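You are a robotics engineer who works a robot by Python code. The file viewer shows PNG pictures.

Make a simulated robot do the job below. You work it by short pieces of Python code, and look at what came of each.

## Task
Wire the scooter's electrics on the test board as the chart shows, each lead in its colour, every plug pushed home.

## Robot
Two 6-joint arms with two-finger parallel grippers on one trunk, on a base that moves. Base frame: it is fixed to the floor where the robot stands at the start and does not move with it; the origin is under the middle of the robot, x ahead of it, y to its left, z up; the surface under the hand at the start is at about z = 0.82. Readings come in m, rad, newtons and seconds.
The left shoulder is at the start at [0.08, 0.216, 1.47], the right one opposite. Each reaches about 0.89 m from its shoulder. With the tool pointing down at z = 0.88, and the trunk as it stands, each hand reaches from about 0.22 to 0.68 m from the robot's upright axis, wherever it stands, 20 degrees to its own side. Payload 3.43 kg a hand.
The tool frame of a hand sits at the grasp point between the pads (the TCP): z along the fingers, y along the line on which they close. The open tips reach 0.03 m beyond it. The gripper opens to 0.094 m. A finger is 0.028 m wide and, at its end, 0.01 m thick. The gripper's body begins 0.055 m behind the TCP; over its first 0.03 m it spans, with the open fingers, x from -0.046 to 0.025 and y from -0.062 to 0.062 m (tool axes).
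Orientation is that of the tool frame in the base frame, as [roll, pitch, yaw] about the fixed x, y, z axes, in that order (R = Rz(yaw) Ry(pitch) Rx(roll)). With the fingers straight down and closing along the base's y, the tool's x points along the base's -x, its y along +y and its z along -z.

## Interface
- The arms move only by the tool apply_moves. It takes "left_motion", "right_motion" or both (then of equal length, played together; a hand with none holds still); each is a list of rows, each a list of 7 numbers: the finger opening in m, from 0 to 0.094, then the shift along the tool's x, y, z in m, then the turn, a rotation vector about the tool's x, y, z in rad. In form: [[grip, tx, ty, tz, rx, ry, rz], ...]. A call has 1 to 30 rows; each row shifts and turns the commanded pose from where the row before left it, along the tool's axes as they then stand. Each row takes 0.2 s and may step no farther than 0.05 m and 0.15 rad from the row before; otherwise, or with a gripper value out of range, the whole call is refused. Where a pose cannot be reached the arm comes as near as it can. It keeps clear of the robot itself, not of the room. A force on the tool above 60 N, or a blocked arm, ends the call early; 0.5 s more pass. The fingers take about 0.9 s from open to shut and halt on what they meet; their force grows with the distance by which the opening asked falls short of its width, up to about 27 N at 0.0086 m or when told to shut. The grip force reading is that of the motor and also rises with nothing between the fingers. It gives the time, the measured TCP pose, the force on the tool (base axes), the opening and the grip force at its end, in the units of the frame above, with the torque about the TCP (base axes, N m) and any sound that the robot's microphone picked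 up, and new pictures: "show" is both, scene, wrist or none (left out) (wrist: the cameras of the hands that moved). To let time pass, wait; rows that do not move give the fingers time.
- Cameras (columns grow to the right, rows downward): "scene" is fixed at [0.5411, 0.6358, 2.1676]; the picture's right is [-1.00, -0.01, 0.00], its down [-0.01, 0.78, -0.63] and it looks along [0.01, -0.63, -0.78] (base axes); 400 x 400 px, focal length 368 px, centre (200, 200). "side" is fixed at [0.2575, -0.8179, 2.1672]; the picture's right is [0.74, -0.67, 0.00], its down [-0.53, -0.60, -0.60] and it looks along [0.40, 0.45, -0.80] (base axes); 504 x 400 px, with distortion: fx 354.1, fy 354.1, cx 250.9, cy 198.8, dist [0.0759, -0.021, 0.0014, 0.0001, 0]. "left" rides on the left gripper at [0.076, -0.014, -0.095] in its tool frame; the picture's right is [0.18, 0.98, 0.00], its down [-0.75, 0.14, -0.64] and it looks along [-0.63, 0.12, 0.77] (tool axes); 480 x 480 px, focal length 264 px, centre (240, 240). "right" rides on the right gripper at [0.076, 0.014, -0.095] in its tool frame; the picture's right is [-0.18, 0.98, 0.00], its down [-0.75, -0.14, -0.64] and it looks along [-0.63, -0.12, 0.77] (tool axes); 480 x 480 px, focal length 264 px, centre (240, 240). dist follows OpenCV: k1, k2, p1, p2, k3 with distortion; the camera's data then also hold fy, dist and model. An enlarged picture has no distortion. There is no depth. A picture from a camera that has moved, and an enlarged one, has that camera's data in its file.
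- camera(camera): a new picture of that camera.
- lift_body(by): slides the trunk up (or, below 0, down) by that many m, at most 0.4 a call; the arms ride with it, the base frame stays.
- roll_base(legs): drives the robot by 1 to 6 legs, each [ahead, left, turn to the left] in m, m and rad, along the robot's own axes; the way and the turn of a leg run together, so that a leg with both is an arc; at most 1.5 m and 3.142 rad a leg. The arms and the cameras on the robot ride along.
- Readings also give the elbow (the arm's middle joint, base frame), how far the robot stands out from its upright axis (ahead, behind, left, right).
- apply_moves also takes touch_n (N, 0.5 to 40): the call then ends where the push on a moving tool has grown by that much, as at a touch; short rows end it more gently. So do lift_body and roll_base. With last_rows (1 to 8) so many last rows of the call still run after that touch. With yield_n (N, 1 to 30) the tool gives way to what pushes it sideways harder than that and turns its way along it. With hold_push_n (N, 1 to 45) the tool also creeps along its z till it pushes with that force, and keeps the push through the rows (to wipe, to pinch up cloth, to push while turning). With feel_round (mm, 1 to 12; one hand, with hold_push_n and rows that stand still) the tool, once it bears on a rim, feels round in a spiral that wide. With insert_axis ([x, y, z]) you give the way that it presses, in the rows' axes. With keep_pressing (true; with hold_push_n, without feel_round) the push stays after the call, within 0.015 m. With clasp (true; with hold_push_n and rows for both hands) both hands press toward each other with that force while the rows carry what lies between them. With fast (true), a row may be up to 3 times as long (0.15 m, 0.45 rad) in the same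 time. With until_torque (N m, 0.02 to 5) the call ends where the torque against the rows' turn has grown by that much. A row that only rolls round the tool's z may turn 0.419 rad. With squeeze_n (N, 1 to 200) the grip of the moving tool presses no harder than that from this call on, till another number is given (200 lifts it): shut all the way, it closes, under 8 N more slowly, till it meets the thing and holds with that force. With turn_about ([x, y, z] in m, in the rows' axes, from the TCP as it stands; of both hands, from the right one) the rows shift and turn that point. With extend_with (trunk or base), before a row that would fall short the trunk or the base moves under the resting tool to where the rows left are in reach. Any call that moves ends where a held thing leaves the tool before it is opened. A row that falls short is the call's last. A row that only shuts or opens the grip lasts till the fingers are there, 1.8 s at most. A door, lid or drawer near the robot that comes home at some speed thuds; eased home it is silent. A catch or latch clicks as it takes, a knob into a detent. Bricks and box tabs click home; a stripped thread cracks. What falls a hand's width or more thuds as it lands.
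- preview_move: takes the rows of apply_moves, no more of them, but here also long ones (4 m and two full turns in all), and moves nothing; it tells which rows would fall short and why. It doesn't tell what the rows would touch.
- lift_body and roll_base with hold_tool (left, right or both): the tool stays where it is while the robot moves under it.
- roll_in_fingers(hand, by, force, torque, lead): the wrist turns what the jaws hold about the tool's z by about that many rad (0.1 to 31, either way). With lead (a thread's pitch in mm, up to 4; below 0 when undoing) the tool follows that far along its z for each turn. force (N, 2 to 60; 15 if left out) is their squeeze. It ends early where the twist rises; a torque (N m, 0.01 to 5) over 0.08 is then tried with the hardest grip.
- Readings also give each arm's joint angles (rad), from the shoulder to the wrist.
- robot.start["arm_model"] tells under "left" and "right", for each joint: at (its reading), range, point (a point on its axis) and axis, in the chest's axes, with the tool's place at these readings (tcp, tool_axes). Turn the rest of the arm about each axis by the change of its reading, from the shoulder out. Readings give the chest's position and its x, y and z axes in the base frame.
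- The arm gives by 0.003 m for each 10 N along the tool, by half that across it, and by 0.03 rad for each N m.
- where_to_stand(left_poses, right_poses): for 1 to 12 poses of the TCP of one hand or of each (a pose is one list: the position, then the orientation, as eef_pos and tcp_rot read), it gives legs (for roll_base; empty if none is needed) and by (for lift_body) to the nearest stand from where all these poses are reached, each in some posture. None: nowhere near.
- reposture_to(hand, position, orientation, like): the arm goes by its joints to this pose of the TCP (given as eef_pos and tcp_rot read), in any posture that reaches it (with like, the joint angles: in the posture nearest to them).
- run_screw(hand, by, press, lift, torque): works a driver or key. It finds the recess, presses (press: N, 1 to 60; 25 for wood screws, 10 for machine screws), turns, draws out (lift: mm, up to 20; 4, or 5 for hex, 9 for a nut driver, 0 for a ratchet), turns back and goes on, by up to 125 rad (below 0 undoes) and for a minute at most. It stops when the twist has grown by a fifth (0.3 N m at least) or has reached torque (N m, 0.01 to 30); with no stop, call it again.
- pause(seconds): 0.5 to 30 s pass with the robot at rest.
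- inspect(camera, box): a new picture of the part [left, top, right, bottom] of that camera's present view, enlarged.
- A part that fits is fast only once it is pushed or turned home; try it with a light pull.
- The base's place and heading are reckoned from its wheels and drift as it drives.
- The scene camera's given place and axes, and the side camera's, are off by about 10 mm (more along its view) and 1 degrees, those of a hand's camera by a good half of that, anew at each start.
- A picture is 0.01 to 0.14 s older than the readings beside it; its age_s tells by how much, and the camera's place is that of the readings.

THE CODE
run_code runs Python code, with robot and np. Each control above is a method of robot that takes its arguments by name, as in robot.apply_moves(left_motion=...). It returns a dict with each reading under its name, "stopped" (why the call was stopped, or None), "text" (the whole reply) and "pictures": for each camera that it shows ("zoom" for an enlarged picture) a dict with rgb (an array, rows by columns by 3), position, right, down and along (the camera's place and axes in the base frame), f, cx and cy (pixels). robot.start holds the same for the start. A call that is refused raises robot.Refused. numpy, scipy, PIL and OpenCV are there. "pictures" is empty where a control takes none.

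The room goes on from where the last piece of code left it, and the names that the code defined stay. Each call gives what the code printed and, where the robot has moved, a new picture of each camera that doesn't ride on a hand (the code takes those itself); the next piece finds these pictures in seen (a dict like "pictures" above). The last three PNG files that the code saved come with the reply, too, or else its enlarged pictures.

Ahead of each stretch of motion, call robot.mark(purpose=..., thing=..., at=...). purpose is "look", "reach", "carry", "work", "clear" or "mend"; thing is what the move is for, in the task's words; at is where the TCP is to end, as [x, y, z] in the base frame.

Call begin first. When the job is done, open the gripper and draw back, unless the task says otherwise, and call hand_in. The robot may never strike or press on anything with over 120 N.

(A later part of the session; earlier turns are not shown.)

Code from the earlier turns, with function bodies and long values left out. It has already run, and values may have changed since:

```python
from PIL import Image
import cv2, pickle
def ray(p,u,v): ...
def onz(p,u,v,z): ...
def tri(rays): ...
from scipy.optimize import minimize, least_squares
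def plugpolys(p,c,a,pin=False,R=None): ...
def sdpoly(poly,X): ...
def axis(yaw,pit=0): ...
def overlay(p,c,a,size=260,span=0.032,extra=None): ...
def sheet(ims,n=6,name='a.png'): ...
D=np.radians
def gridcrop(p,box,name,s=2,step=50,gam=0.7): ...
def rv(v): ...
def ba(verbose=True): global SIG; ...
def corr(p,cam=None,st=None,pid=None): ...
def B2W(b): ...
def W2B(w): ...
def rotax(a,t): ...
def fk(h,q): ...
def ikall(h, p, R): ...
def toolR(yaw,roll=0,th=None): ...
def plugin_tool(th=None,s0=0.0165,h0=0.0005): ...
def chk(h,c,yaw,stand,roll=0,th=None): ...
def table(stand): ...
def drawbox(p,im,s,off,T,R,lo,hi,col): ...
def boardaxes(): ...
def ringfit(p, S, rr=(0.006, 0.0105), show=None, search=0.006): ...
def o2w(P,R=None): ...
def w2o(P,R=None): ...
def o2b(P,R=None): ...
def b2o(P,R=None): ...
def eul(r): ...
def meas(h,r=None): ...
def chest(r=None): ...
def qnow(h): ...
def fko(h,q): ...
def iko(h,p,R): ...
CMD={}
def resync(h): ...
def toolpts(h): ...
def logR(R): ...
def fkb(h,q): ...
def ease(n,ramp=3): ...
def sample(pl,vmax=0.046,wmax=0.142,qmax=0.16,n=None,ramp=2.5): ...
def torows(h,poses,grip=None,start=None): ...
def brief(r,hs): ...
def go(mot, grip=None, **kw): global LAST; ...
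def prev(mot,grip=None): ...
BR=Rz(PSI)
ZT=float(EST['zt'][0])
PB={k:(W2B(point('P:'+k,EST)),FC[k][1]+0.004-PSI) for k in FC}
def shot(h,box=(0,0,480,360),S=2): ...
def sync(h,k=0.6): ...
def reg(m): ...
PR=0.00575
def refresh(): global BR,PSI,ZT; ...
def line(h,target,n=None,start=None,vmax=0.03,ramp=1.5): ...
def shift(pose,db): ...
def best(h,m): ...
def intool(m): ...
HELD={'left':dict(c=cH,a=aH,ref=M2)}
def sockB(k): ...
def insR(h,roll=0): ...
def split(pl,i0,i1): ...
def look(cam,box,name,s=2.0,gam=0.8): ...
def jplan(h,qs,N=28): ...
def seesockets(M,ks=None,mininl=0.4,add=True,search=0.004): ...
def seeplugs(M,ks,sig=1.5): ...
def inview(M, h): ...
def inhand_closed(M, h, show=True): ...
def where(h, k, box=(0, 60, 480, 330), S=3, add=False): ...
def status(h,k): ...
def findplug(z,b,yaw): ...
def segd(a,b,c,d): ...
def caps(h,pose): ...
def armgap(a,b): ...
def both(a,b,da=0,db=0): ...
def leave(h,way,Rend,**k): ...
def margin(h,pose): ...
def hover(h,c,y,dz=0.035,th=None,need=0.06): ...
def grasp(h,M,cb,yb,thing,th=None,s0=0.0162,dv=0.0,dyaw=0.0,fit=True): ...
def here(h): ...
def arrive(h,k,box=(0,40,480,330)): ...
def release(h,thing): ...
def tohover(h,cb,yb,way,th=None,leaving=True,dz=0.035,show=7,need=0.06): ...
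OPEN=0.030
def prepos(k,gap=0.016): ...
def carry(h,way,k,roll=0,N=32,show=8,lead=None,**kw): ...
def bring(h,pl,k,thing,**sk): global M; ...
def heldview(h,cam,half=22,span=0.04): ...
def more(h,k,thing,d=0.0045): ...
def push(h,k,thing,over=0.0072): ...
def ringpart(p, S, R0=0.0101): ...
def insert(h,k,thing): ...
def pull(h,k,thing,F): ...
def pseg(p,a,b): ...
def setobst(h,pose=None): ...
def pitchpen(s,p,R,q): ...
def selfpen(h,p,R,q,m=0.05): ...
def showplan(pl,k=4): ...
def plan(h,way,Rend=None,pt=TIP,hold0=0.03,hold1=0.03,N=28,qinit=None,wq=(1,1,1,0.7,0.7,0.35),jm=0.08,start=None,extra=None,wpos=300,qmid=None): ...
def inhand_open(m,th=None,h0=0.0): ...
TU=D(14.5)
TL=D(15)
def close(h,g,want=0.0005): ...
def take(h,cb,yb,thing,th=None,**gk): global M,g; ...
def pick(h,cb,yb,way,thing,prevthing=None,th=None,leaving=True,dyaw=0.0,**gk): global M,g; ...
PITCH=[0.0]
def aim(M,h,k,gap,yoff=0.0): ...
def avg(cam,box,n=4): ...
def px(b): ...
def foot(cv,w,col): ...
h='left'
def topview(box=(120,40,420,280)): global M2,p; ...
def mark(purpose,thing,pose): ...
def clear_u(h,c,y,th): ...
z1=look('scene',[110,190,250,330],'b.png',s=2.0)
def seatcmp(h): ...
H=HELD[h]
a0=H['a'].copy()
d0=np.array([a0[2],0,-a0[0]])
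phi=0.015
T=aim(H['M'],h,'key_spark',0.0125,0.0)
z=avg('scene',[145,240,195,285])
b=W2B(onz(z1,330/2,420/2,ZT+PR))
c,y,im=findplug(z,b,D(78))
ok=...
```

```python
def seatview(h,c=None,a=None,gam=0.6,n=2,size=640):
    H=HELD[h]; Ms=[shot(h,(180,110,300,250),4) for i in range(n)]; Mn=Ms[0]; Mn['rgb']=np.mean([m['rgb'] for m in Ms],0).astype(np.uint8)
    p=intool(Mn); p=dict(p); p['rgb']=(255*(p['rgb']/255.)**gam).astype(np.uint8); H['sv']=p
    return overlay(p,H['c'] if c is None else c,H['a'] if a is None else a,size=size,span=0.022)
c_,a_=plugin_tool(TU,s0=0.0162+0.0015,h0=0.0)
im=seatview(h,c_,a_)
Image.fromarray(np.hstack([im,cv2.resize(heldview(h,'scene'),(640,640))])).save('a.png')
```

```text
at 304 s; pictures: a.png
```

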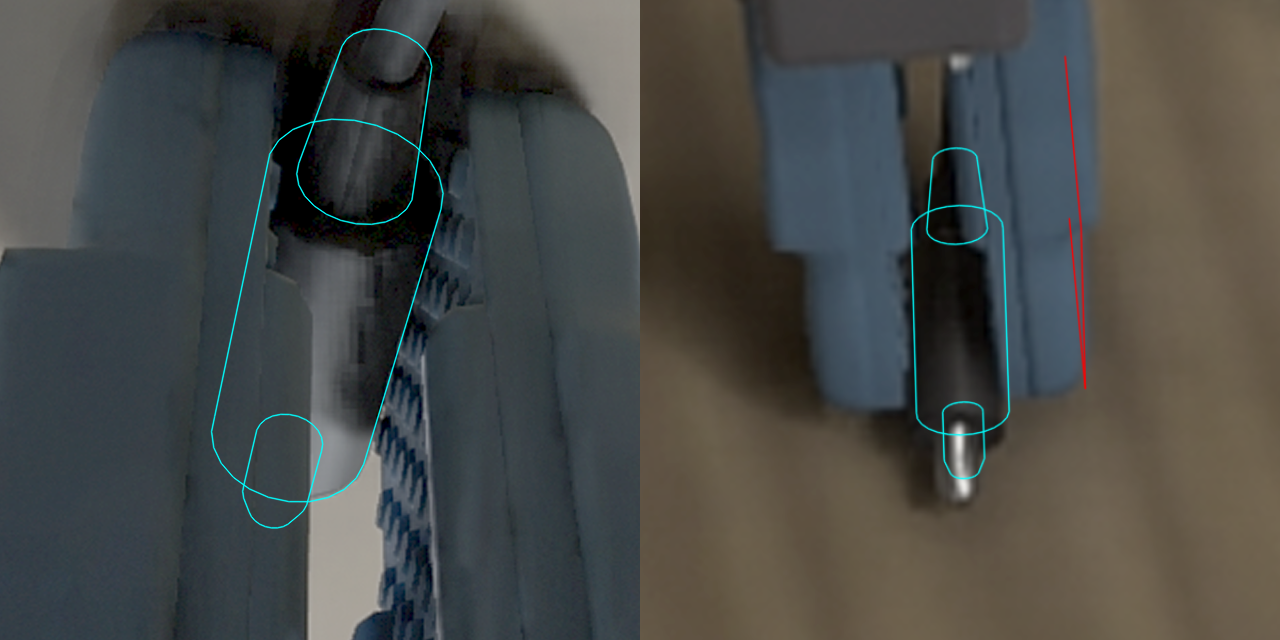

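```python
HELD[h]['c'],HELD[h]['a']=c_,a_
setobst(h); c=here(h)
pl=carry(h,[c+[0.0,-0.008,0.04],[0.64,-0.355,0.96],[0.67,-0.405,1.005]],'su_power',show=8,hold0=0.04)
bring(h,pl,'su_power','black lead, second plug',vmax=0.03,ramp=3)
im=seatview(h,gam=0.7)
Image.fromarray(np.hstack([im,cv2.resize(heldview(h,'scene'),(640,640))])).save('b.png')
```

```text
plan left: len 0.29 err 0.000 jm 0.08 cost 0.4 end q [-0.52  0.47  1.64 -0.14 -1.89  0.49]
   0 tip [ 0.622 -0.292  0.823] z [ 0.04  0.25 -0.97] x [-0.17 -0.95 -0.25] q [-0.44  0.15  1.48 -0.25 -1.7   1.83] wr [ 0.61 -0.35  1.05]
   8 tip [ 0.624 -0.312  0.892] z [ 0.07  0.23 -0.97] x [-0.26 -0.94 -0.24] q [-0.48  0.17  1.68 -0.25 -1.88  1.73] wr [ 0.61 -0.37  1.12]
  16 tip [ 0.635 -0.352  0.95 ] z [ 0.19  0.14 -0.97] x [-0.66 -0.72 -0.23] q [-0.54  0.2   1.83 -0.24 -1.93  1.29] wr [ 0.59 -0.38  1.18]
  24 tip [ 0.659 -0.398  0.997] z [ 0.27  0.04 -0.96] x [-0.92 -0.28 -0.27] q [-0.57  0.29  1.85 -0.19 -1.93  0.79] wr [ 0.6  -0.41  1.22]
  32 tip [ 0.719 -0.421  1.016] z [ 0.25  0.   -0.97] x [-0.97  0.   -0.25] q [-0.52  0.47  1.64 -0.14 -1.89  0.49] wr [ 0.66 -0.42  1.24]
15
preview: every row is in reach
 left t=307.3 tip(b)=[ 0.7207 -0.4216  1.0149] off(mm)=[ 1.4 -0.3 -1.1] rot(mrad)=[-3.  1.  3.] F(b)=[-0.3  0.3 -0.4] grip 0.0106/27.0N
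   ["left joints allow a turn about the tool's z of: [3.491, -2.443]"]
   mag_pulse [ 0.   -1.72  1.69] r 10.04 seen 1.00
   mag_charge [ 0.   -1.67  1.85] r 10.08 seen 1.00
   su_coil [ 0.   -0.79  0.7 ] r 10.08 seen 1.00
   su_pulse [-0.   -0.45  0.69] r 10.08 seen 1.00
   reg_ac [-0.   -1.1   2.03] r 10.02 seen 0.97
   reg_dc [-0.   -0.79  2.1 ] r 10.05 seen 0.75
   bat_charge [0.   0.19 2.35] r 10.13 seen 0.78
   bat_out [-0.    0.77  2.48] r 10.04 seen 0.78
   key_spark [-0.    0.84  0.9 ] r 10.01 seen 0.50
slip [-4.3   1.24] shoulder-socket [-19.03   1.47  -2.7 ] axis [ 1.     0.002 -0.002] sig [0.32 0.32 0.28]
at 307 s; pictures: scene, side, a.png, b.png
```

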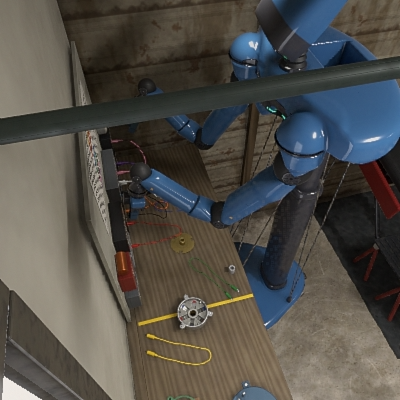

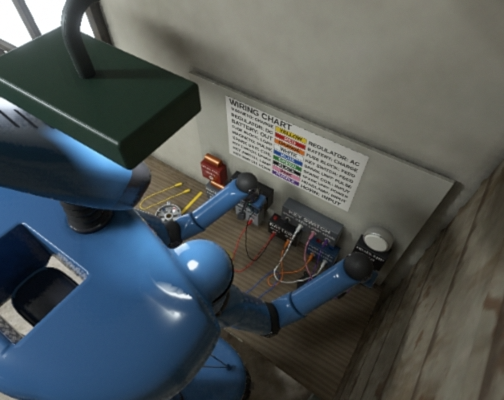

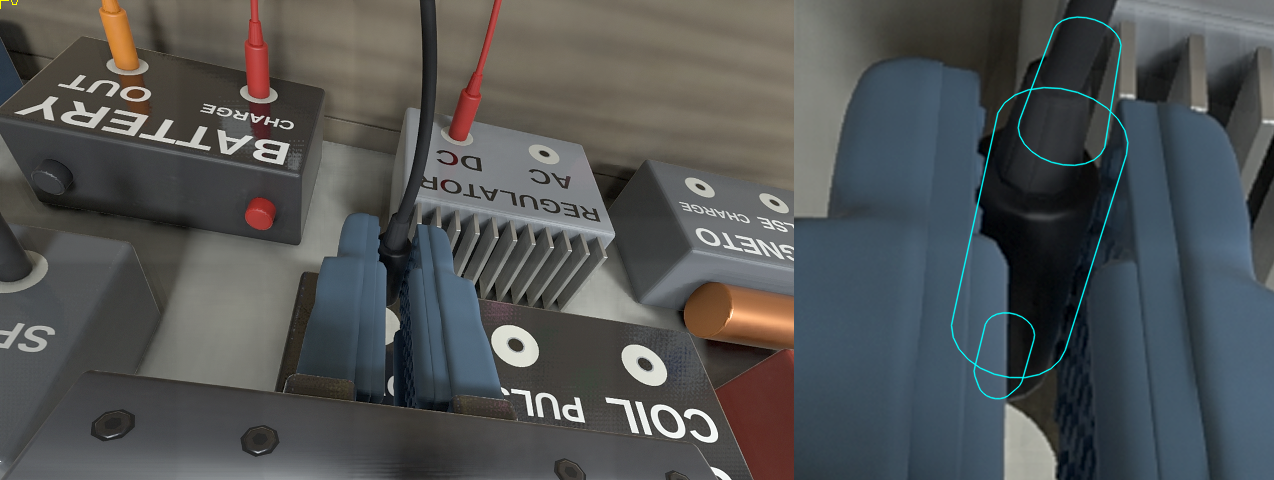

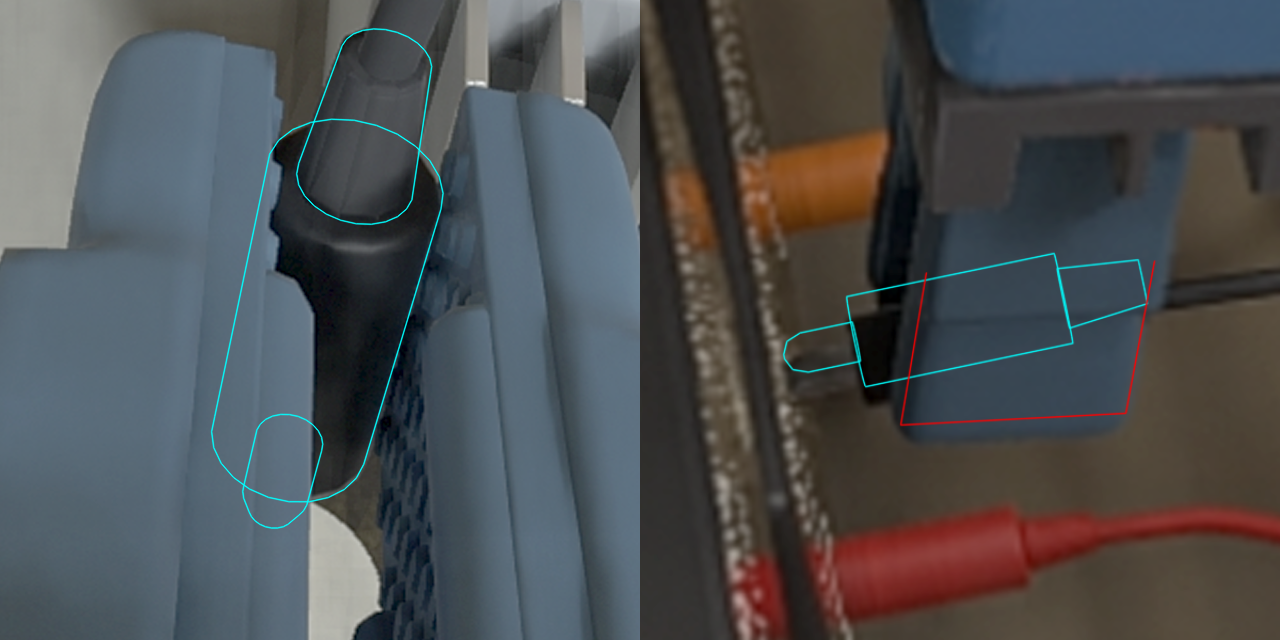

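```python
HELD[h]['dx']=-0.0003; HELD[h]['y']=0.0
ok=insert(h,'su_power','black lead, second plug')
z=avg('scene',[135,320,185,370]); ims=[]
for k in('yellow1','yellow2'):
    c,yy,im=findplug(z,*PB[k]); print(k,c.round(4),np.degrees(yy).round(1)); ims.append(im); PB[k]=(c,yy)
    ct,a=plugin_tool(TL,s0=0.0167,h0=0.0); R=toolR(yy,0,TL); G=b2o(c-R@ct,R); print(margin('left',G),iko('left',*G)[0].round(2), clear_u(h,c,yy,TL)[:,0].max())
sheet(ims,2,'b.png')
z1=look('scene',[110,170,250,310],'a.png',s=2.0)
```

```text
left t=309.7 tip(b)=[ 0.7352 -0.421   1.017 ] off(mm)=[-5.6  0.8 -1. ] rot(mrad)=[ 2. 20.  3.] F(b)=[-14.3   0.3  -1.9] grip 0.0106/28.0N
   ["left joints allow a turn about the tool's z of: [3.491, -2.443]", 'heard: snap']
   mag_charge [ 0.   -0.06  0.84] r 10.10 seen 0.99
   su_coil [0.   0.31 0.13] r 10.08 seen 1.00
   su_pulse [0.   0.63 0.08] r 10.09 seen 1.00
   reg_ac [0.   0.42 0.83] r 10.05 seen 0.98
slip [-3.53  1.25] shoulder-socket (mm) [-2.96  1.62  0.2 ]
 left t=310.7 tip(b)=[ 0.7352 -0.421   1.0166] off(mm)=[ 3.2  0.6 -1.2] rot(mrad)=[1. 3. 5.] F(b)=[ 2.9  0.8 -2.6] grip 0.0106/26.7N
   ["left joints allow a turn about the tool's z of: [3.491, -2.443]"]
   mag_charge [0.   0.05 0.14] r 10.14 seen 0.98
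   su_coil [-0.   -0.16  0.08] r 10.11 seen 1.00
   su_pulse [ 0.    0.05 -0.03] r 10.12 seen 1.00
   reg_ac [ 0.    0.19 -0.07] r 10.10 seen 0.99
slip [-4.43  1.26] shoulder-socket (mm) [-3.99  1.42 -0.03]
HOLDS
yellow1 [0.752  0.0432 0.8253] -32.9
0.6486756578460942 [ 0.52  0.49  0.99  0.23 -1.36 -1.11] 0.785
yellow2 [ 0.7423 -0.0148  0.8253] -29.9
0.6092547161337389 [ 0.42  0.36  1.2   0.21 -1.4  -0.94] 0.772
at 311 s; pictures: scene, side, c.png, b.png, a.png
```

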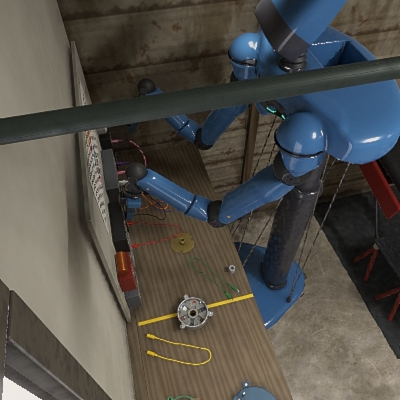

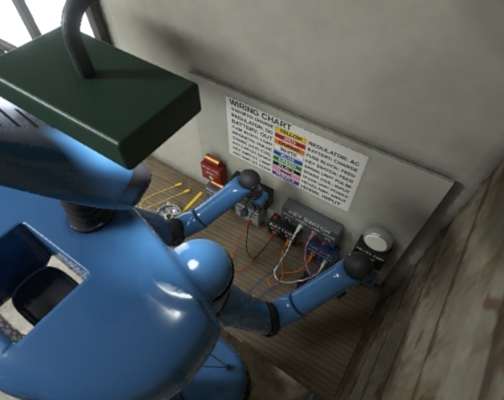

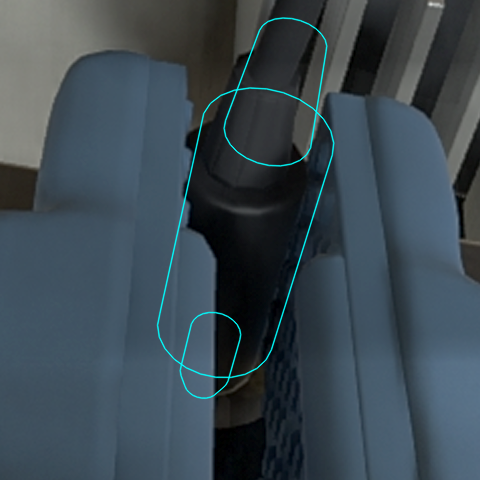

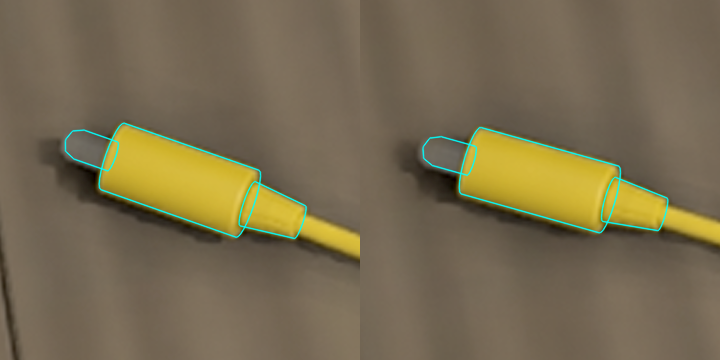

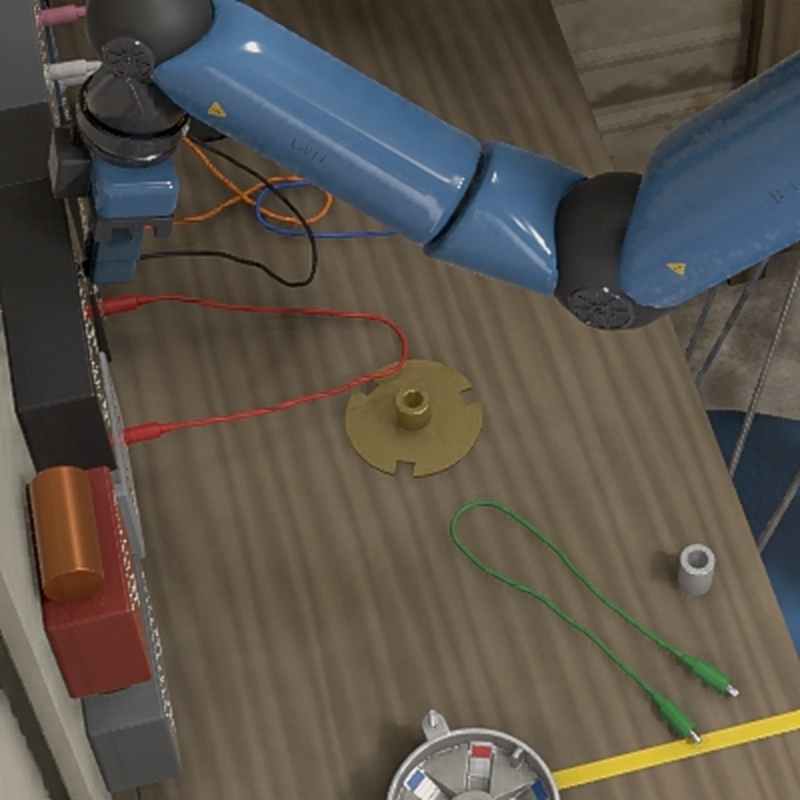

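```python
ps=tohover(h,*PB['yellow2'],[[0.675,-0.30,1.03],[0.69,-0.12,0.95]],th=TL,show=4)
ok=pick('left',*PB['yellow2'],[[0.675,-0.30,1.03],[0.69,-0.12,0.95]],'yellow lead, first plug',prevthing='black lead, second plug',th=TL,s0=0.0157); print(ok)
```

```text
plan left: len 0.54 err 0.000 jm 0.06 cost 1.9 end q [ 0.43  0.35  1.33  0.21 -1.51 -0.92]
   0 tip [ 0.732 -0.422  1.018] z [ 0.25 -0.   -0.97] x [-0.97  0.   -0.25] q [-0.51  0.49  1.61 -0.13 -1.88  0.48] wr [ 0.67 -0.42  1.25]
   4 tip [ 0.692 -0.408  1.06 ] z [ 0.34 -0.11 -0.93] x [-0.94  0.07 -0.35] q [-0.5   0.37  1.94 -0.08 -1.95  0.4 ] wr [ 0.61 -0.38  1.28]
   8 tip [ 0.675 -0.336  1.039] z [ 0.34 -0.1  -0.94] x [-0.93  0.15 -0.35] q [-0.37  0.23  2.07 -0.04 -1.95  0.2 ] wr [ 0.6  -0.31  1.26]
  12 tip [ 0.673 -0.263  1.014] z [ 0.29 -0.07 -0.95] x [-0.93  0.23 -0.3 ] q [-0.19  0.17  2.08  0.   -1.95 -0.02] wr [ 0.6  -0.25  1.24]
  16 tip [ 0.678 -0.191  0.986] z [ 0.22 -0.04 -0.98] x [-0.93  0.3  -0.22] q [-0.01  0.17  1.99  0.04 -1.95 -0.25] wr [ 0.63 -0.18  1.21]
  20 tip [ 0.687 -0.123  0.951] z [ 0.14 -0.06 -0.99] x [-0.92  0.36 -0.15] q [ 0.16  0.21  1.83  0.08 -1.91 -0.49] wr [ 0.65 -0.11  1.18]
  24 tip [ 0.706 -0.063  0.907] z [ 0.14 -0.1  -0.99] x [-0.89  0.43 -0.17] q [ 0.31  0.27  1.6   0.13 -1.77 -0.71] wr [ 0.67 -0.04  1.14]
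  28 tip [ 0.737 -0.012  0.858] z [ 0.22 -0.13 -0.97] x [-0.84  0.48 -0.26] q [ 0.43  0.35  1.33  0.21 -1.51 -0.92] wr [0.68 0.02 1.09]
plan left: len 0.54 err 0.000 jm 0.06 cost 1.9 end q [ 0.43  0.35  1.33  0.21 -1.51 -0.92]
15
preview: every row is in reach
 left t=312.1 tip(b)=[ 0.733  -0.4241  1.0176] off(mm)=[ 1.  -2.4 -0.2] rot(mrad)=[1. 3. 5.] F(b)=[-0.   0.3  0. ] grip 0.0294/0.1N
   ["left joints allow a turn about the tool's z of: [3.491, -2.443]"]
 left t=316.1 tip(b)=[ 0.7366 -0.0116  0.8573] off(mm)=[ 0.  -0.1 -0.9] rot(mrad)=[-2. -2. -2.] F(b)=[ 0.5  0.1 -0.5] grip 0.0294/0.0N
   ["left joints allow a turn about the tool's z of: [2.094, -3.84]"]
   mag_pulse [-0.    0.75 -0.01] r 10.06 seen 0.70
plug [ 0.7424 -0.015   0.8253] -29.8 moved [ 0.1 -0.2  0. ] 0.2
margin 0.62
 left t=319.2 tip(b)=[ 0.74   -0.015   0.8236] off(mm)=[-0.6 -1.   4.4] rot(mrad)=[-2. -2. -2.] F(b)=[-0.2 -0.4  0.5] grip 0.0294/0.1N
   ["left joints allow a turn about the tool's z of: [1.92, -3.84]", "stopped in row 13 (left hand): the force on the tool changed by as much as was asked; the commanded pose now lies on the row's line, as far along as the tool got"]
corner above bench (mm) 0.14
seat [-0.05  0.02 -0.09]
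 left t=319.6 tip(b)=[ 0.74   -0.0148  0.8236] off(mm)=[0.1 0.2 0.7] rot(mrad)=[ 1. -1. -2.] F(b)=[ 0.7 -2.6  2. ] grip 0.0295/0.0N
   ["left joints allow a turn about the tool's z of: [1.92, -3.84]"]
seat [-0.23 -0.14 -0.14]
 left t=320.4 tip(b)=[ 0.7415 -0.0141  0.8243] off(mm)=[1.5 0.9 1.4] rot(mrad)=[ 1. -1.  8.] F(b)=[-0.6  1.1  2.9] grip 0.0106/26.7N
   ["left joints allow a turn about the tool's z of: [1.92, -3.84]"]
True
at 320 s; pictures: scene, side, b.png, a.png
```

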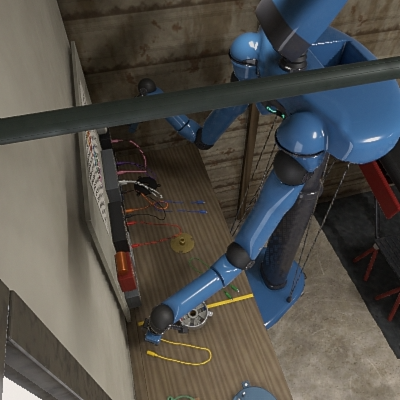

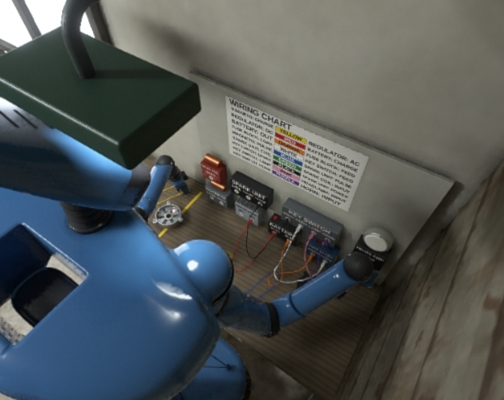

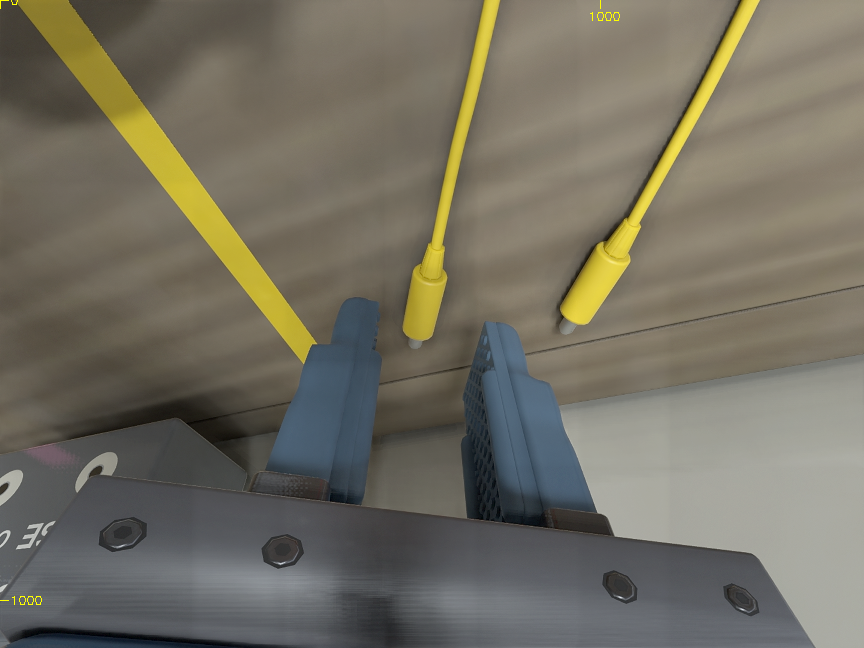

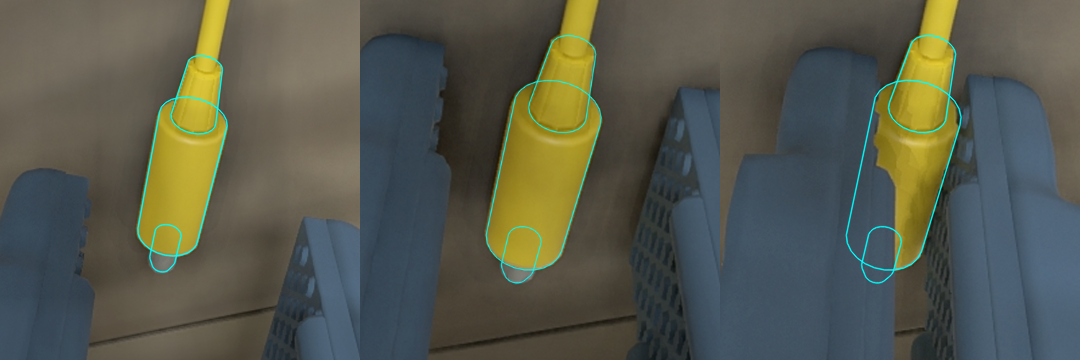

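```python
setobst(h); c=here(h)
pl=carry(h,[c+[-0.004,0.002,0.04],[0.715,-0.035,1.02],[0.70,-0.10,1.085],[0.692,-0.20,1.02],[0.69,-0.285,0.925]],'reg_ac',show=4,hold0=0.04)
bring(h,pl,'reg_ac','yellow lead, first plug',vmax=0.033,ramp=4)
z1=look('scene',[110,240,250,380],'b.png',s=2.0)
```

```text
plan left: len 0.63 err 0.000 jm 0.08 cost 2.4 end q [-0.34  0.25  1.48 -0.09 -1.49  0.36]
   0 tip [ 0.74  -0.015  0.823] z [ 0.23 -0.13 -0.97] x [-0.84  0.48 -0.26] q [ 0.41  0.37  1.18  0.21 -1.39 -0.93] wr [0.69 0.02 1.05]
   4 tip [ 0.732 -0.014  0.902] z [ 0.25 -0.08 -0.97] x [-0.85  0.46 -0.25] q [ 0.4   0.31  1.51  0.16 -1.61 -0.85] wr [0.67 0.   1.13]
   8 tip [ 0.72  -0.025  0.98 ] z [ 0.32  0.01 -0.95] x [-0.87  0.39 -0.29] q [ 0.36  0.27  1.81  0.09 -1.77 -0.71] wr [ 0.65 -0.03  1.2 ]
  12 tip [ 0.707 -0.053  1.051] z [ 0.42  0.07 -0.91] x [-0.87  0.32 -0.38] q [ 0.28  0.23  2.08  0.04 -1.88 -0.55] wr [ 0.61 -0.07  1.26]
  16 tip [ 0.696 -0.12   1.077] z [ 0.47  0.03 -0.88] x [-0.85  0.28 -0.44] q [ 0.14  0.2   2.22  0.03 -1.93 -0.38] wr [ 0.59 -0.13  1.28]
  20 tip [ 0.691 -0.184  1.031] z [ 0.38 -0.03 -0.93] x [-0.9   0.21 -0.37] q [-0.    0.16  2.12  0.02 -1.9  -0.18] wr [ 0.6  -0.18  1.25]
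  24 tip [ 0.688 -0.241  0.975] z [ 0.28 -0.04 -0.96] x [-0.95  0.13 -0.28] q [-0.14  0.16  1.95 -0.   -1.83  0.03] wr [ 0.62 -0.23  1.2 ]
  28 tip [ 0.688 -0.292  0.915] z [ 0.21 -0.03 -0.98] x [-0.98  0.06 -0.21] q [-0.27  0.18  1.74 -0.03 -1.71  0.22] wr [ 0.64 -0.29  1.15]
  32 tip [ 0.721 -0.325  0.866] z [ 0.26  0.   -0.97] x [-0.97  0.   -0.26] q [-0.34  0.25  1.48 -0.09 -1.49  0.36] wr [ 0.66 -0.33  1.09]
22
preview: every row is in reach
 left t=325.4 tip(b)=[ 0.7221 -0.3264  0.8653] off(mm)=[ 1.1 -1.2 -0.6] rot(mrad)=[3. 1. 3.] F(b)=[0.1 0.9 0.5] grip 0.0106/27.6N
   ["left joints allow a turn about the tool's z of: [3.316, -2.618]"]
   mag_pulse [0.   0.17 0.2 ] r 10.09 seen 1.00
   mag_charge [-0.    0.13  0.15] r 10.13 seen 1.00
   reg_dc [0.   0.05 0.04] r 10.12 seen 0.71
slip [-0.62  0.4 ] shoulder-socket [-15.17  -0.08  -1.39] axis [ 1.     0.002 -0.001] sig [0.32 0.32 0.3 ]
at 325 s; pictures: scene, side, a.png, b.png
```

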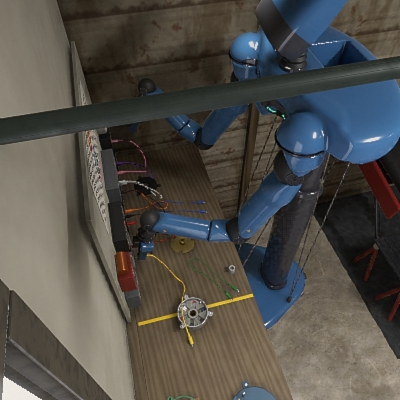

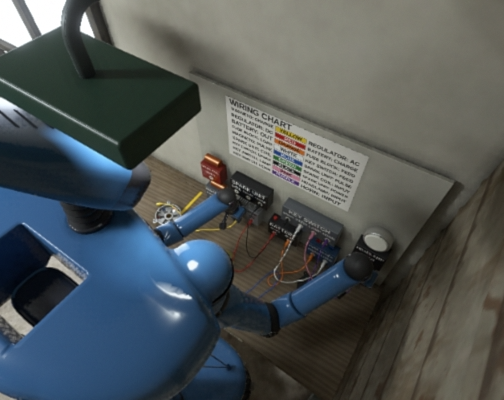

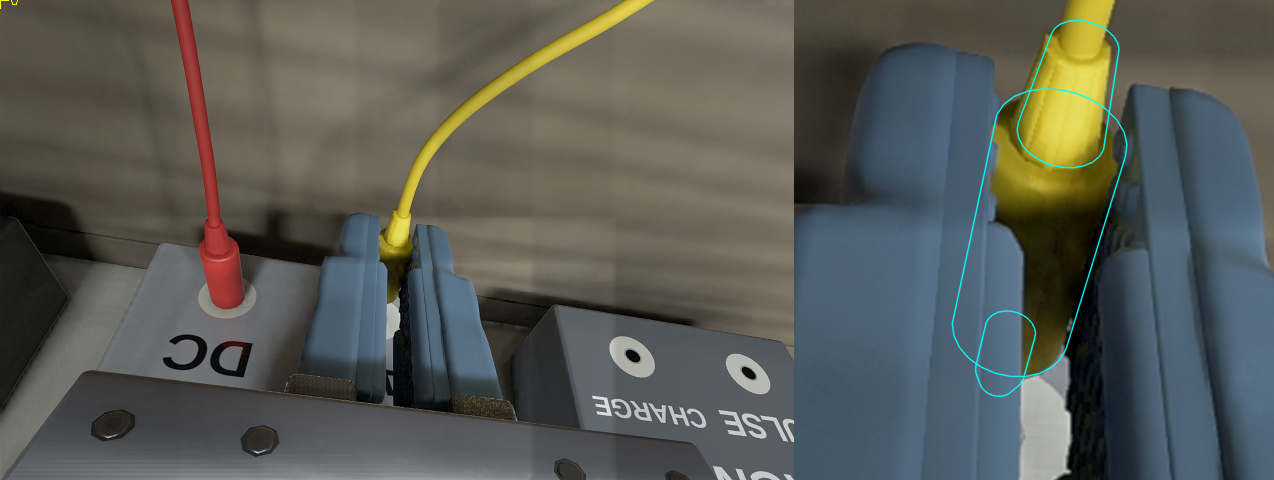

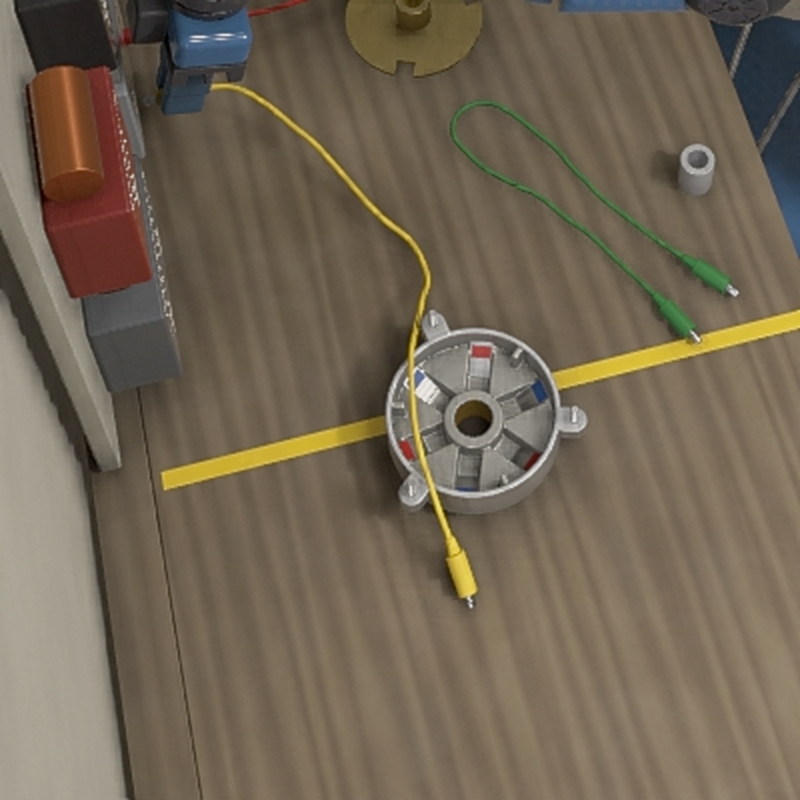

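```python
HELD[h]['dx']=-0.0003; PITCH[0]=D(1.5)
ok=insert(h,'reg_ac','yellow lead, first plug'); PITCH[0]=0.0
zs_=avg('scene',[165,290,225,355]); Image.fromarray((255*(zs_['rgb']/255.)**0.8).astype(np.uint8)).resize((zs_['rgb'].shape[1]*2,zs_['rgb'].shape[0]*2),Image.LANCZOS).save('a.png')
zd_=avg('side',[135,185,200,240]); Image.fromarray((255*(zd_['rgb']/255.)**0.8).astype(np.uint8)).resize((zd_['rgb'].shape[1]*2,zd_['rgb'].shape[0]*2),Image.LANCZOS).save('b.png')
```

```text
left t=327.9 tip(b)=[ 0.7382 -0.324   0.8656] off(mm)=[-4.3  1.4 -0.7] rot(mrad)=[ 5. 17.  3.] F(b)=[-14.   -1.8   2.2] grip 0.0106/26.8N
   ["left joints allow a turn about the tool's z of: [3.316, -2.618]", 'heard: snap']
   mag_pulse [-0.   -0.68  0.9 ] r 10.02 seen 0.80
   mag_charge [-0.   -0.3   0.84] r 10.04 seen 1.00
slip [-0.66 -0.02] shoulder-socket (mm) [ 0.07  0.86 -1.03]
 left t=328.9 tip(b)=[ 0.7382 -0.3242  0.8654] off(mm)=[ 4.5  1.8 -1.5] rot(mrad)=[0. 1. 2.] F(b)=[1.9 0.4 0.1] grip 0.0106/26.5N
   ["left joints allow a turn about the tool's z of: [3.316, -2.618]"]
   mag_pulse [ 0.    0.4  -0.13] r 10.05 seen 0.82
   mag_charge [ 0.    0.62 -0.1 ] r 10.07 seen 1.00
slip [-0.4  -0.01] shoulder-socket (mm) [ 0.3   1.04 -1.1 ]
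HOLDS
at 329 s; pictures: scene, side, c.png, a.png, b.png
```

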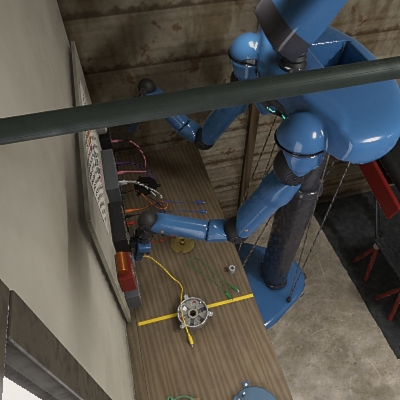

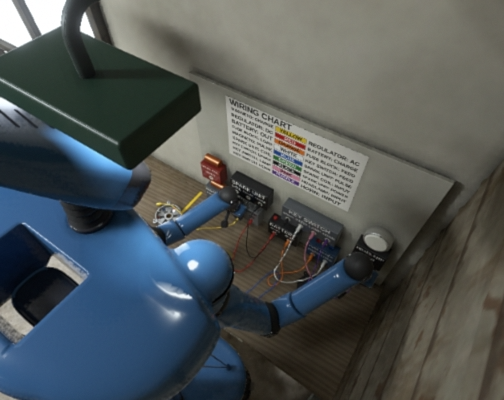

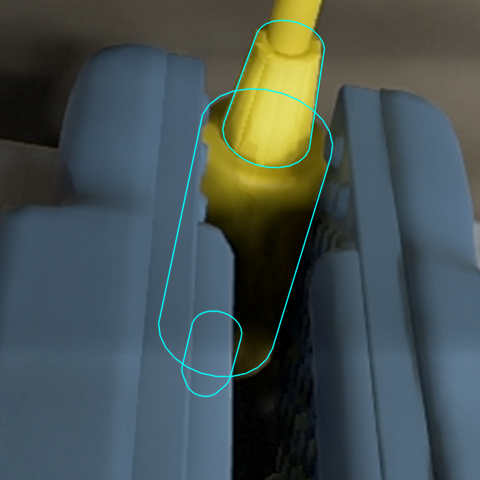

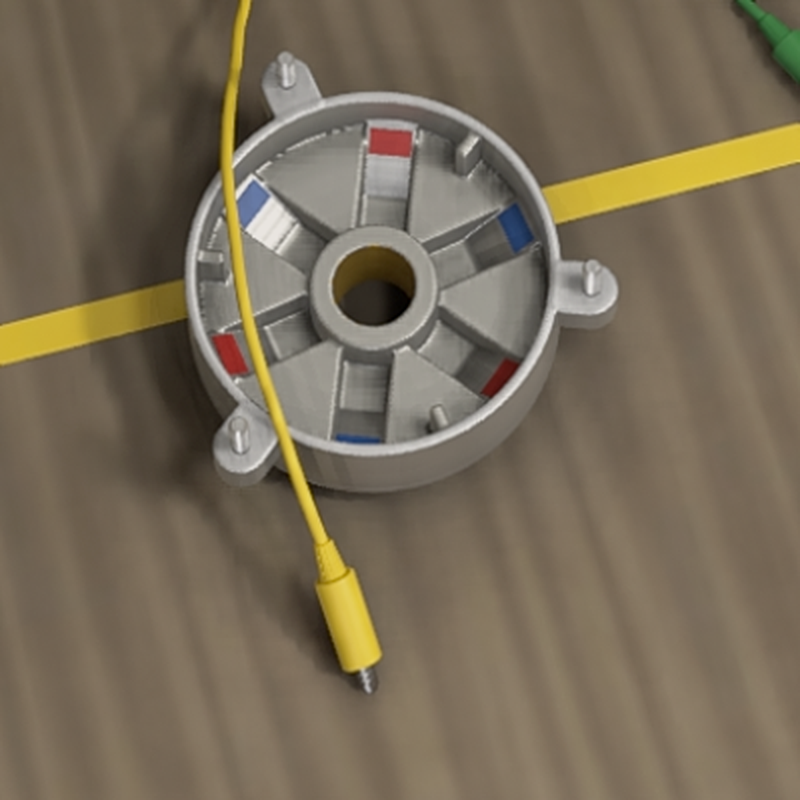

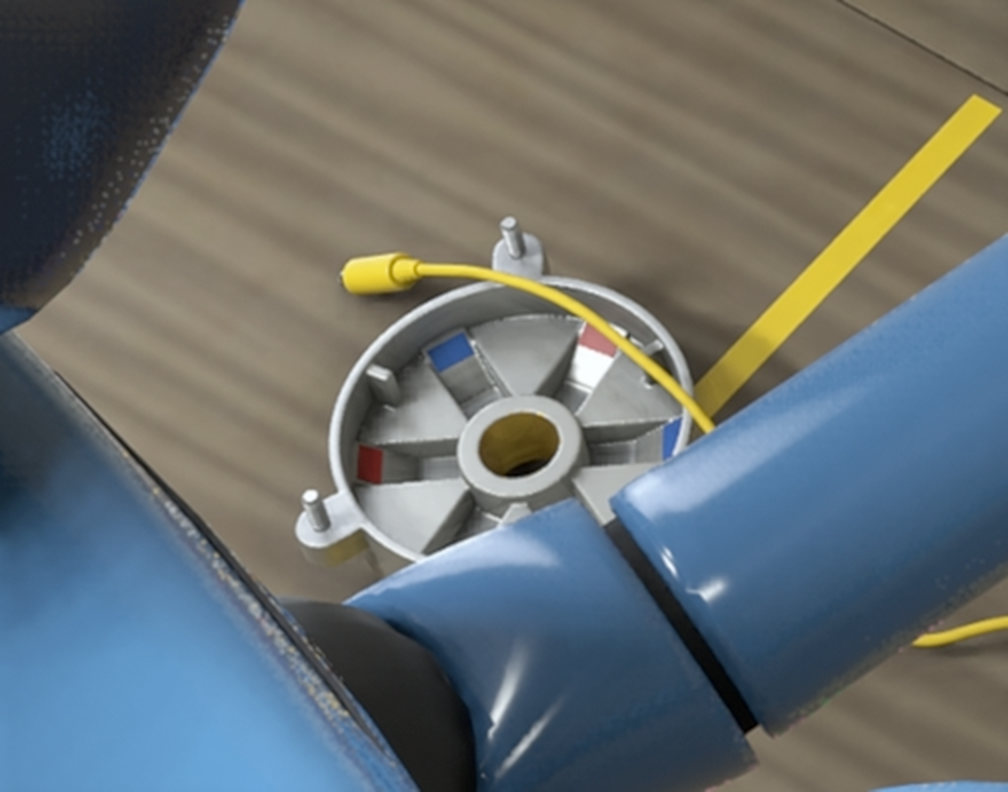

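```python
def yellowness(p):
    im=cv2.GaussianBlur(p['rgb'],(0,0),0.6).astype(np.float32); return ((im[...,0]+im[...,1])/2-im[...,2])/(im.sum(2)/3+20)
def fit3d(ps,c,yaw,pit,offs=(),score=yellowness,thr=0.62,prior=None):
    # ps: corrected pictures (world); c in the bench frame; offs: indices of pictures that get a free 2D shift
    S=[np.clip((score(p)-thr)/0.2,-1,1) for p in ps]
    x=np.r_[c,yaw,pit,np.zeros(2*len(offs))]; sc=np.r_[[0.001]*3,0.05,0.05,[2.0]*(2*len(offs))]
    def polys(i,x):
        P=plugpolys(ps[i],B2W(x[:3]),BR@axis(x[3],x[4]))
        if i in offs: j=5+2*list(offs).index(i); P=[q+x[j:j+2] for q in P]
        return P
    for it in range(3):
        G=[]
        for i,p in enumerate(ps):
            A=np.vstack(polys(i,x)); rpx=PR*p['f']/((B2W(x[:3])-p['position'])@p['along']); st=max(1,int(rpx/12))
            lo=np.maximum((A.min(0)-1.5*rpx).astype(int),0); hi=np.minimum((A.max(0)+1.5*rpx).astype(int),[p['rgb'].shape[1],p['rgb'].shape[0]])
            U,V=np.meshgrid(np.arange(lo[0],hi[0],st),np.arange(lo[1],hi[1],st)); U=U.ravel();V=V.ravel()
            G.append((np.stack([U+.5,V+.5],1),S[i][V,U]*(st/rpx)**2,rpx))
        def cost(d):
            y=x+d*sc; t=0
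            for i,(X,w,rpx) in enumerate(G):
                s=np.minimum(*[sdpoly(q,X) for q in polys(i,y)]); t-=(w*(0.5-0.5*np.tanh(s/(0.06*rpx+0.3)))).sum()
            return t+(prior(y) if prior else 0)
        n=len(x); r=minimize(cost,np.zeros(n),method='Nelder-Mead',options=dict(initial_simplex=np.vstack([np.zeros(n),np.eye(n)]),xatol=0.02,fatol=0.002,maxiter=1500)); x=x+r.x*sc
    return x,[overlay(p,B2W(x[:3]),BR@axis(x[3],x[4]),size=400) for p in ps]
Pr,e1=tri([ray(zs_,335/2,580/2),ray(zd_,395/2,272/2)]); Pf,e2=tri([ray(zs_,362/2,665/2),ray(zd_,350/2,278/2)])
Pr,Pf=W2B(Pr),W2B(Pf); print(Pr,Pf,e1,e2); d=Pf-Pr
x3,ims=fit3d([zs_,zd_],(Pr+Pf)/2,np.arctan2(d[1],d[0]),np.arcsin(d[2]/np.linalg.norm(d)))
print(x3[:3].round(4),np.degrees(x3[3:5]).round(1),'pin tip above bench',(x3[2]+0.021*np.sin(x3[4])-ZT)*1000); sheet(ims,2,'a.png')
for nm,a_,b_ in(('stud',(237,422),(510,222)),('rim',(272,425),(505,278))):
    P,e=tri([ray(zs_,a_[0]/2,a_[1]/2),ray(zd_,b_[0]/2,b_[1]/2)]); print(nm,W2B(P).round(4),e)
```

```text
[0.6076 0.0291 0.8406] [0.6046 0.0496 0.8252] [np.float64(0.0009706479923594588), np.float64(0.0009706479923595212)] [np.float64(0.00134569635715966), np.float64(0.0013456963571592947)]
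[0.607  0.0373 0.8325] [ 98.6 -37. ] pin tip above bench 0.2447606466792207
stud [ 0.6268 -0.0104  0.8751] [np.float64(0.00024084731693005098), np.float64(0.00024084731693009266)]
rim [ 0.6166 -0.0132  0.8588] [np.float64(6.373504105308016e-05), np.float64(6.373504105299791e-05)]
at 329 s; pictures: a.png
```

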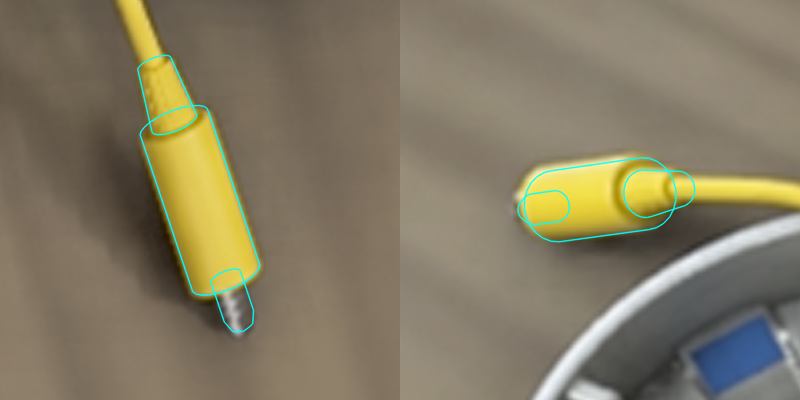

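```python
def slopeR(yaw,pit,th):
    return rv(np.cross(axis(yaw),[0,0,1.])*pit)@toolR(yaw,0,th)
def pinprior(y): return ((y[2]+0.0195*np.sin(y[4])-0.0025-ZT)/0.0004)**2*0.1
x4,ims=fit3d([zs_,zd_],x3[:3],x3[3],x3[4],offs=(1,),prior=pinprior); print(x4[:3].round(4),np.degrees(x4[3:5]).round(1),x4[5:]); sheet(ims,2,'a.png')
cy,yy,py=x4[:3],x4[3],x4[4]
ctd,atd=plugin_tool(TL,s0=0.0170,h0=-0.002)
Rg=slopeR(yy,py,TL); print((Rg@atd).round(3),axis(yy,py).round(3))
G=b2o(cy-Rg@ctd,Rg); Hv=b2o(cy-Rg@ctd-Rg[:,2]*0.035,Rg); print(margin(h,G),margin(h,Hv),iko(h,*Hv)[0].round(2))
P=cy-Rg@ctd
print((np.array([[x,y,z] for z in(0.03,0.0) for x in(0.014,-0.014) for y in(0.027,-0.027)])@Rg.T+P).round(3)); print((toolpts(h)@Rg.T+P).round(3))
```

```text
[0.6071 0.0377 0.8339] [ 98.5 -37.2] [0.4765 1.7682]
[-0.117  0.788 -0.605] [-0.117  0.788 -0.605]
0.2239659770159057 0.1267329374396804 [ 0.73  0.3   1.38  0.34 -1.88  1.08]
[[0.583 0.016 0.838]
 [0.636 0.024 0.838]
 [0.579 0.041 0.827]
 [0.633 0.049 0.827]
 [0.581 0.027 0.866]
 [0.635 0.035 0.866]
 [0.578 0.053 0.855]
 [0.631 0.06  0.855]]
[[ 0.627 -0.003  0.983]
 [ 0.627  0.002  0.963]
 [ 0.58   0.109  0.906]
 [ 0.612  0.114  0.906]
 [ 0.555  0.034  0.921]
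 [ 0.658  0.049  0.921]
 [ 0.548  0.08   0.902]
 [ 0.651  0.095  0.902]]
at 329 s; pictures: a.png
```

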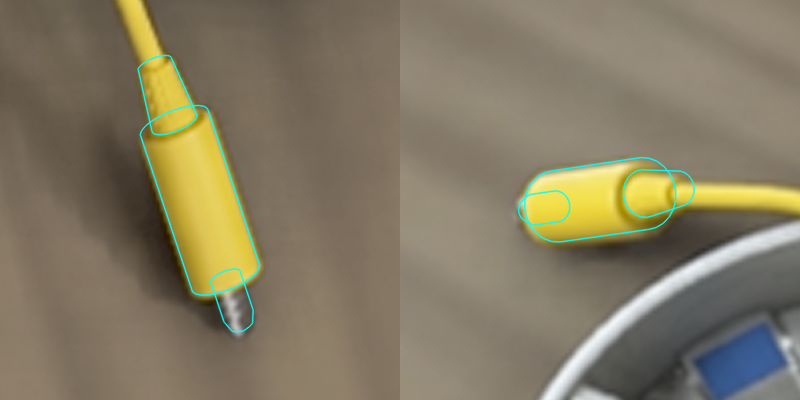

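```python
p0,R0=o2b(*CMD[h]); t=p0+R0@ctd; Ph=cy-Rg[:,2]*0.035
pl=plan(h,[t-R0[:,2]*0.03,t-R0[:,2]*0.048+[-0.015,0,0],[0.665,-0.2,0.935],[0.63,-0.03,0.935],[0.608,0.043,0.90],Ph],Rg,pt=ctd,hold0=0.035,hold1=0.015,jm=0.06); showplan(pl,4)
ps=sample(pl); pv=prev({h:ps}); assert 'every row' in pv['text'] and len(ps)<=30
release(h,'yellow lead, first plug')
mark('reach','yellow lead, second plug',ps[-1]); r=go({h:ps},grip={h:OPEN}); sync(h)
M=shot(h,(120,40,360,300),4); gridcrop(M,(0,0,960,1040),'b.png',0.8,2000); Mh=M; ph=corr(M)
x5,ims=fit3d([ph],cy,yy,py,prior=pinprior); print(x5[:3].round(4),np.degrees(x5[3:5]).round(1))
x6,ims2=fit3d([ph,zs_],x5[:3],x5[3],x5[4],offs=(1,)); print(x6[:3].round(4),np.degrees(x6[3:5]).round(1),x6[5:]); sheet(ims+ims2,3,'a.png')
```

```text
plan left: len 0.49 err 0.000 jm 0.06 cost 1.5 end q [ 0.73  0.3   1.38  0.34 -1.88  1.08]
   0 tip [ 0.734 -0.326  0.867] z [ 0.29  0.   -0.96] x [-0.96  0.   -0.29] q [-0.33  0.27  1.45 -0.1  -1.45  0.35] wr [ 0.67 -0.33  1.09]
   4 tip [ 0.695 -0.32   0.919] z [ 0.18 -0.06 -0.98] x [-0.98 -0.05 -0.17] q [-0.3   0.24  1.68  0.   -1.73  0.37] wr [ 0.65 -0.31  1.15]
   8 tip [ 0.673 -0.256  0.929] z [ 0.09 -0.1  -0.99] x [-0.95 -0.3  -0.06] q [-0.13  0.2   1.78  0.09 -1.87  0.49] wr [ 0.65 -0.23  1.16]
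  12 tip [ 0.658 -0.189  0.932] z [ 0.06 -0.17 -0.98] x [-0.82 -0.57  0.05] q [ 0.07  0.17  1.82  0.19 -1.93  0.64] wr [ 0.64 -0.15  1.16]
  16 tip [ 0.645 -0.122  0.933] z [ 0.09 -0.23 -0.97] x [-0.59 -0.79  0.14] q [ 0.28  0.15  1.84  0.27 -1.95  0.79] wr [ 0.62 -0.07  1.16]
  20 tip [ 0.633 -0.053  0.933] z [ 0.15 -0.27 -0.95] x [-0.31 -0.92  0.21] q [ 0.49  0.15  1.82  0.34 -1.94  0.93] wr [0.6  0.01 1.16]
  24 tip [0.617 0.012 0.92 ] z [ 0.15 -0.3  -0.94] x [-0.04 -0.95  0.3 ] q [ 0.66  0.21  1.7   0.36 -1.95  1.05] wr [0.58 0.08 1.14]
  28 tip [0.606 0.046 0.865] z [ 0.06 -0.37 -0.93] x [ 0.14 -0.92  0.38] q [ 0.73  0.3   1.38  0.34 -1.88  1.08] wr [0.59 0.13 1.08]
preview: every row is in reach
 left t=329.9 tip(b)=[ 0.7359 -0.324   0.8659] off(mm)=[ 2.2  2.  -1. ] rot(mrad)=[0. 1. 2.] F(b)=[0.4 0.5 0. ] grip 0.0304/0.0N
   ["left joints allow a turn about the tool's z of: [3.316, -2.618]"]
 left t=333.6 tip(b)=[0.6058 0.0451 0.865 ] off(mm)=[ 0.  -0.5 -0.1] rot(mrad)=[-1.  4. -0.] F(b)=[ 0.3  0.4 -0.3] grip 0.0304/0.1N
   ["left joints allow a turn about the tool's z of: [4.014, -1.92]"]
[0.6071 0.0369 0.8336] [ 98.2 -36.2]
[0.6069 0.0369 0.8318] [ 97.9 -34.1] [-0.0241  0.2132]
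at 334 s; pictures: scene, side, b.png, a.png
```

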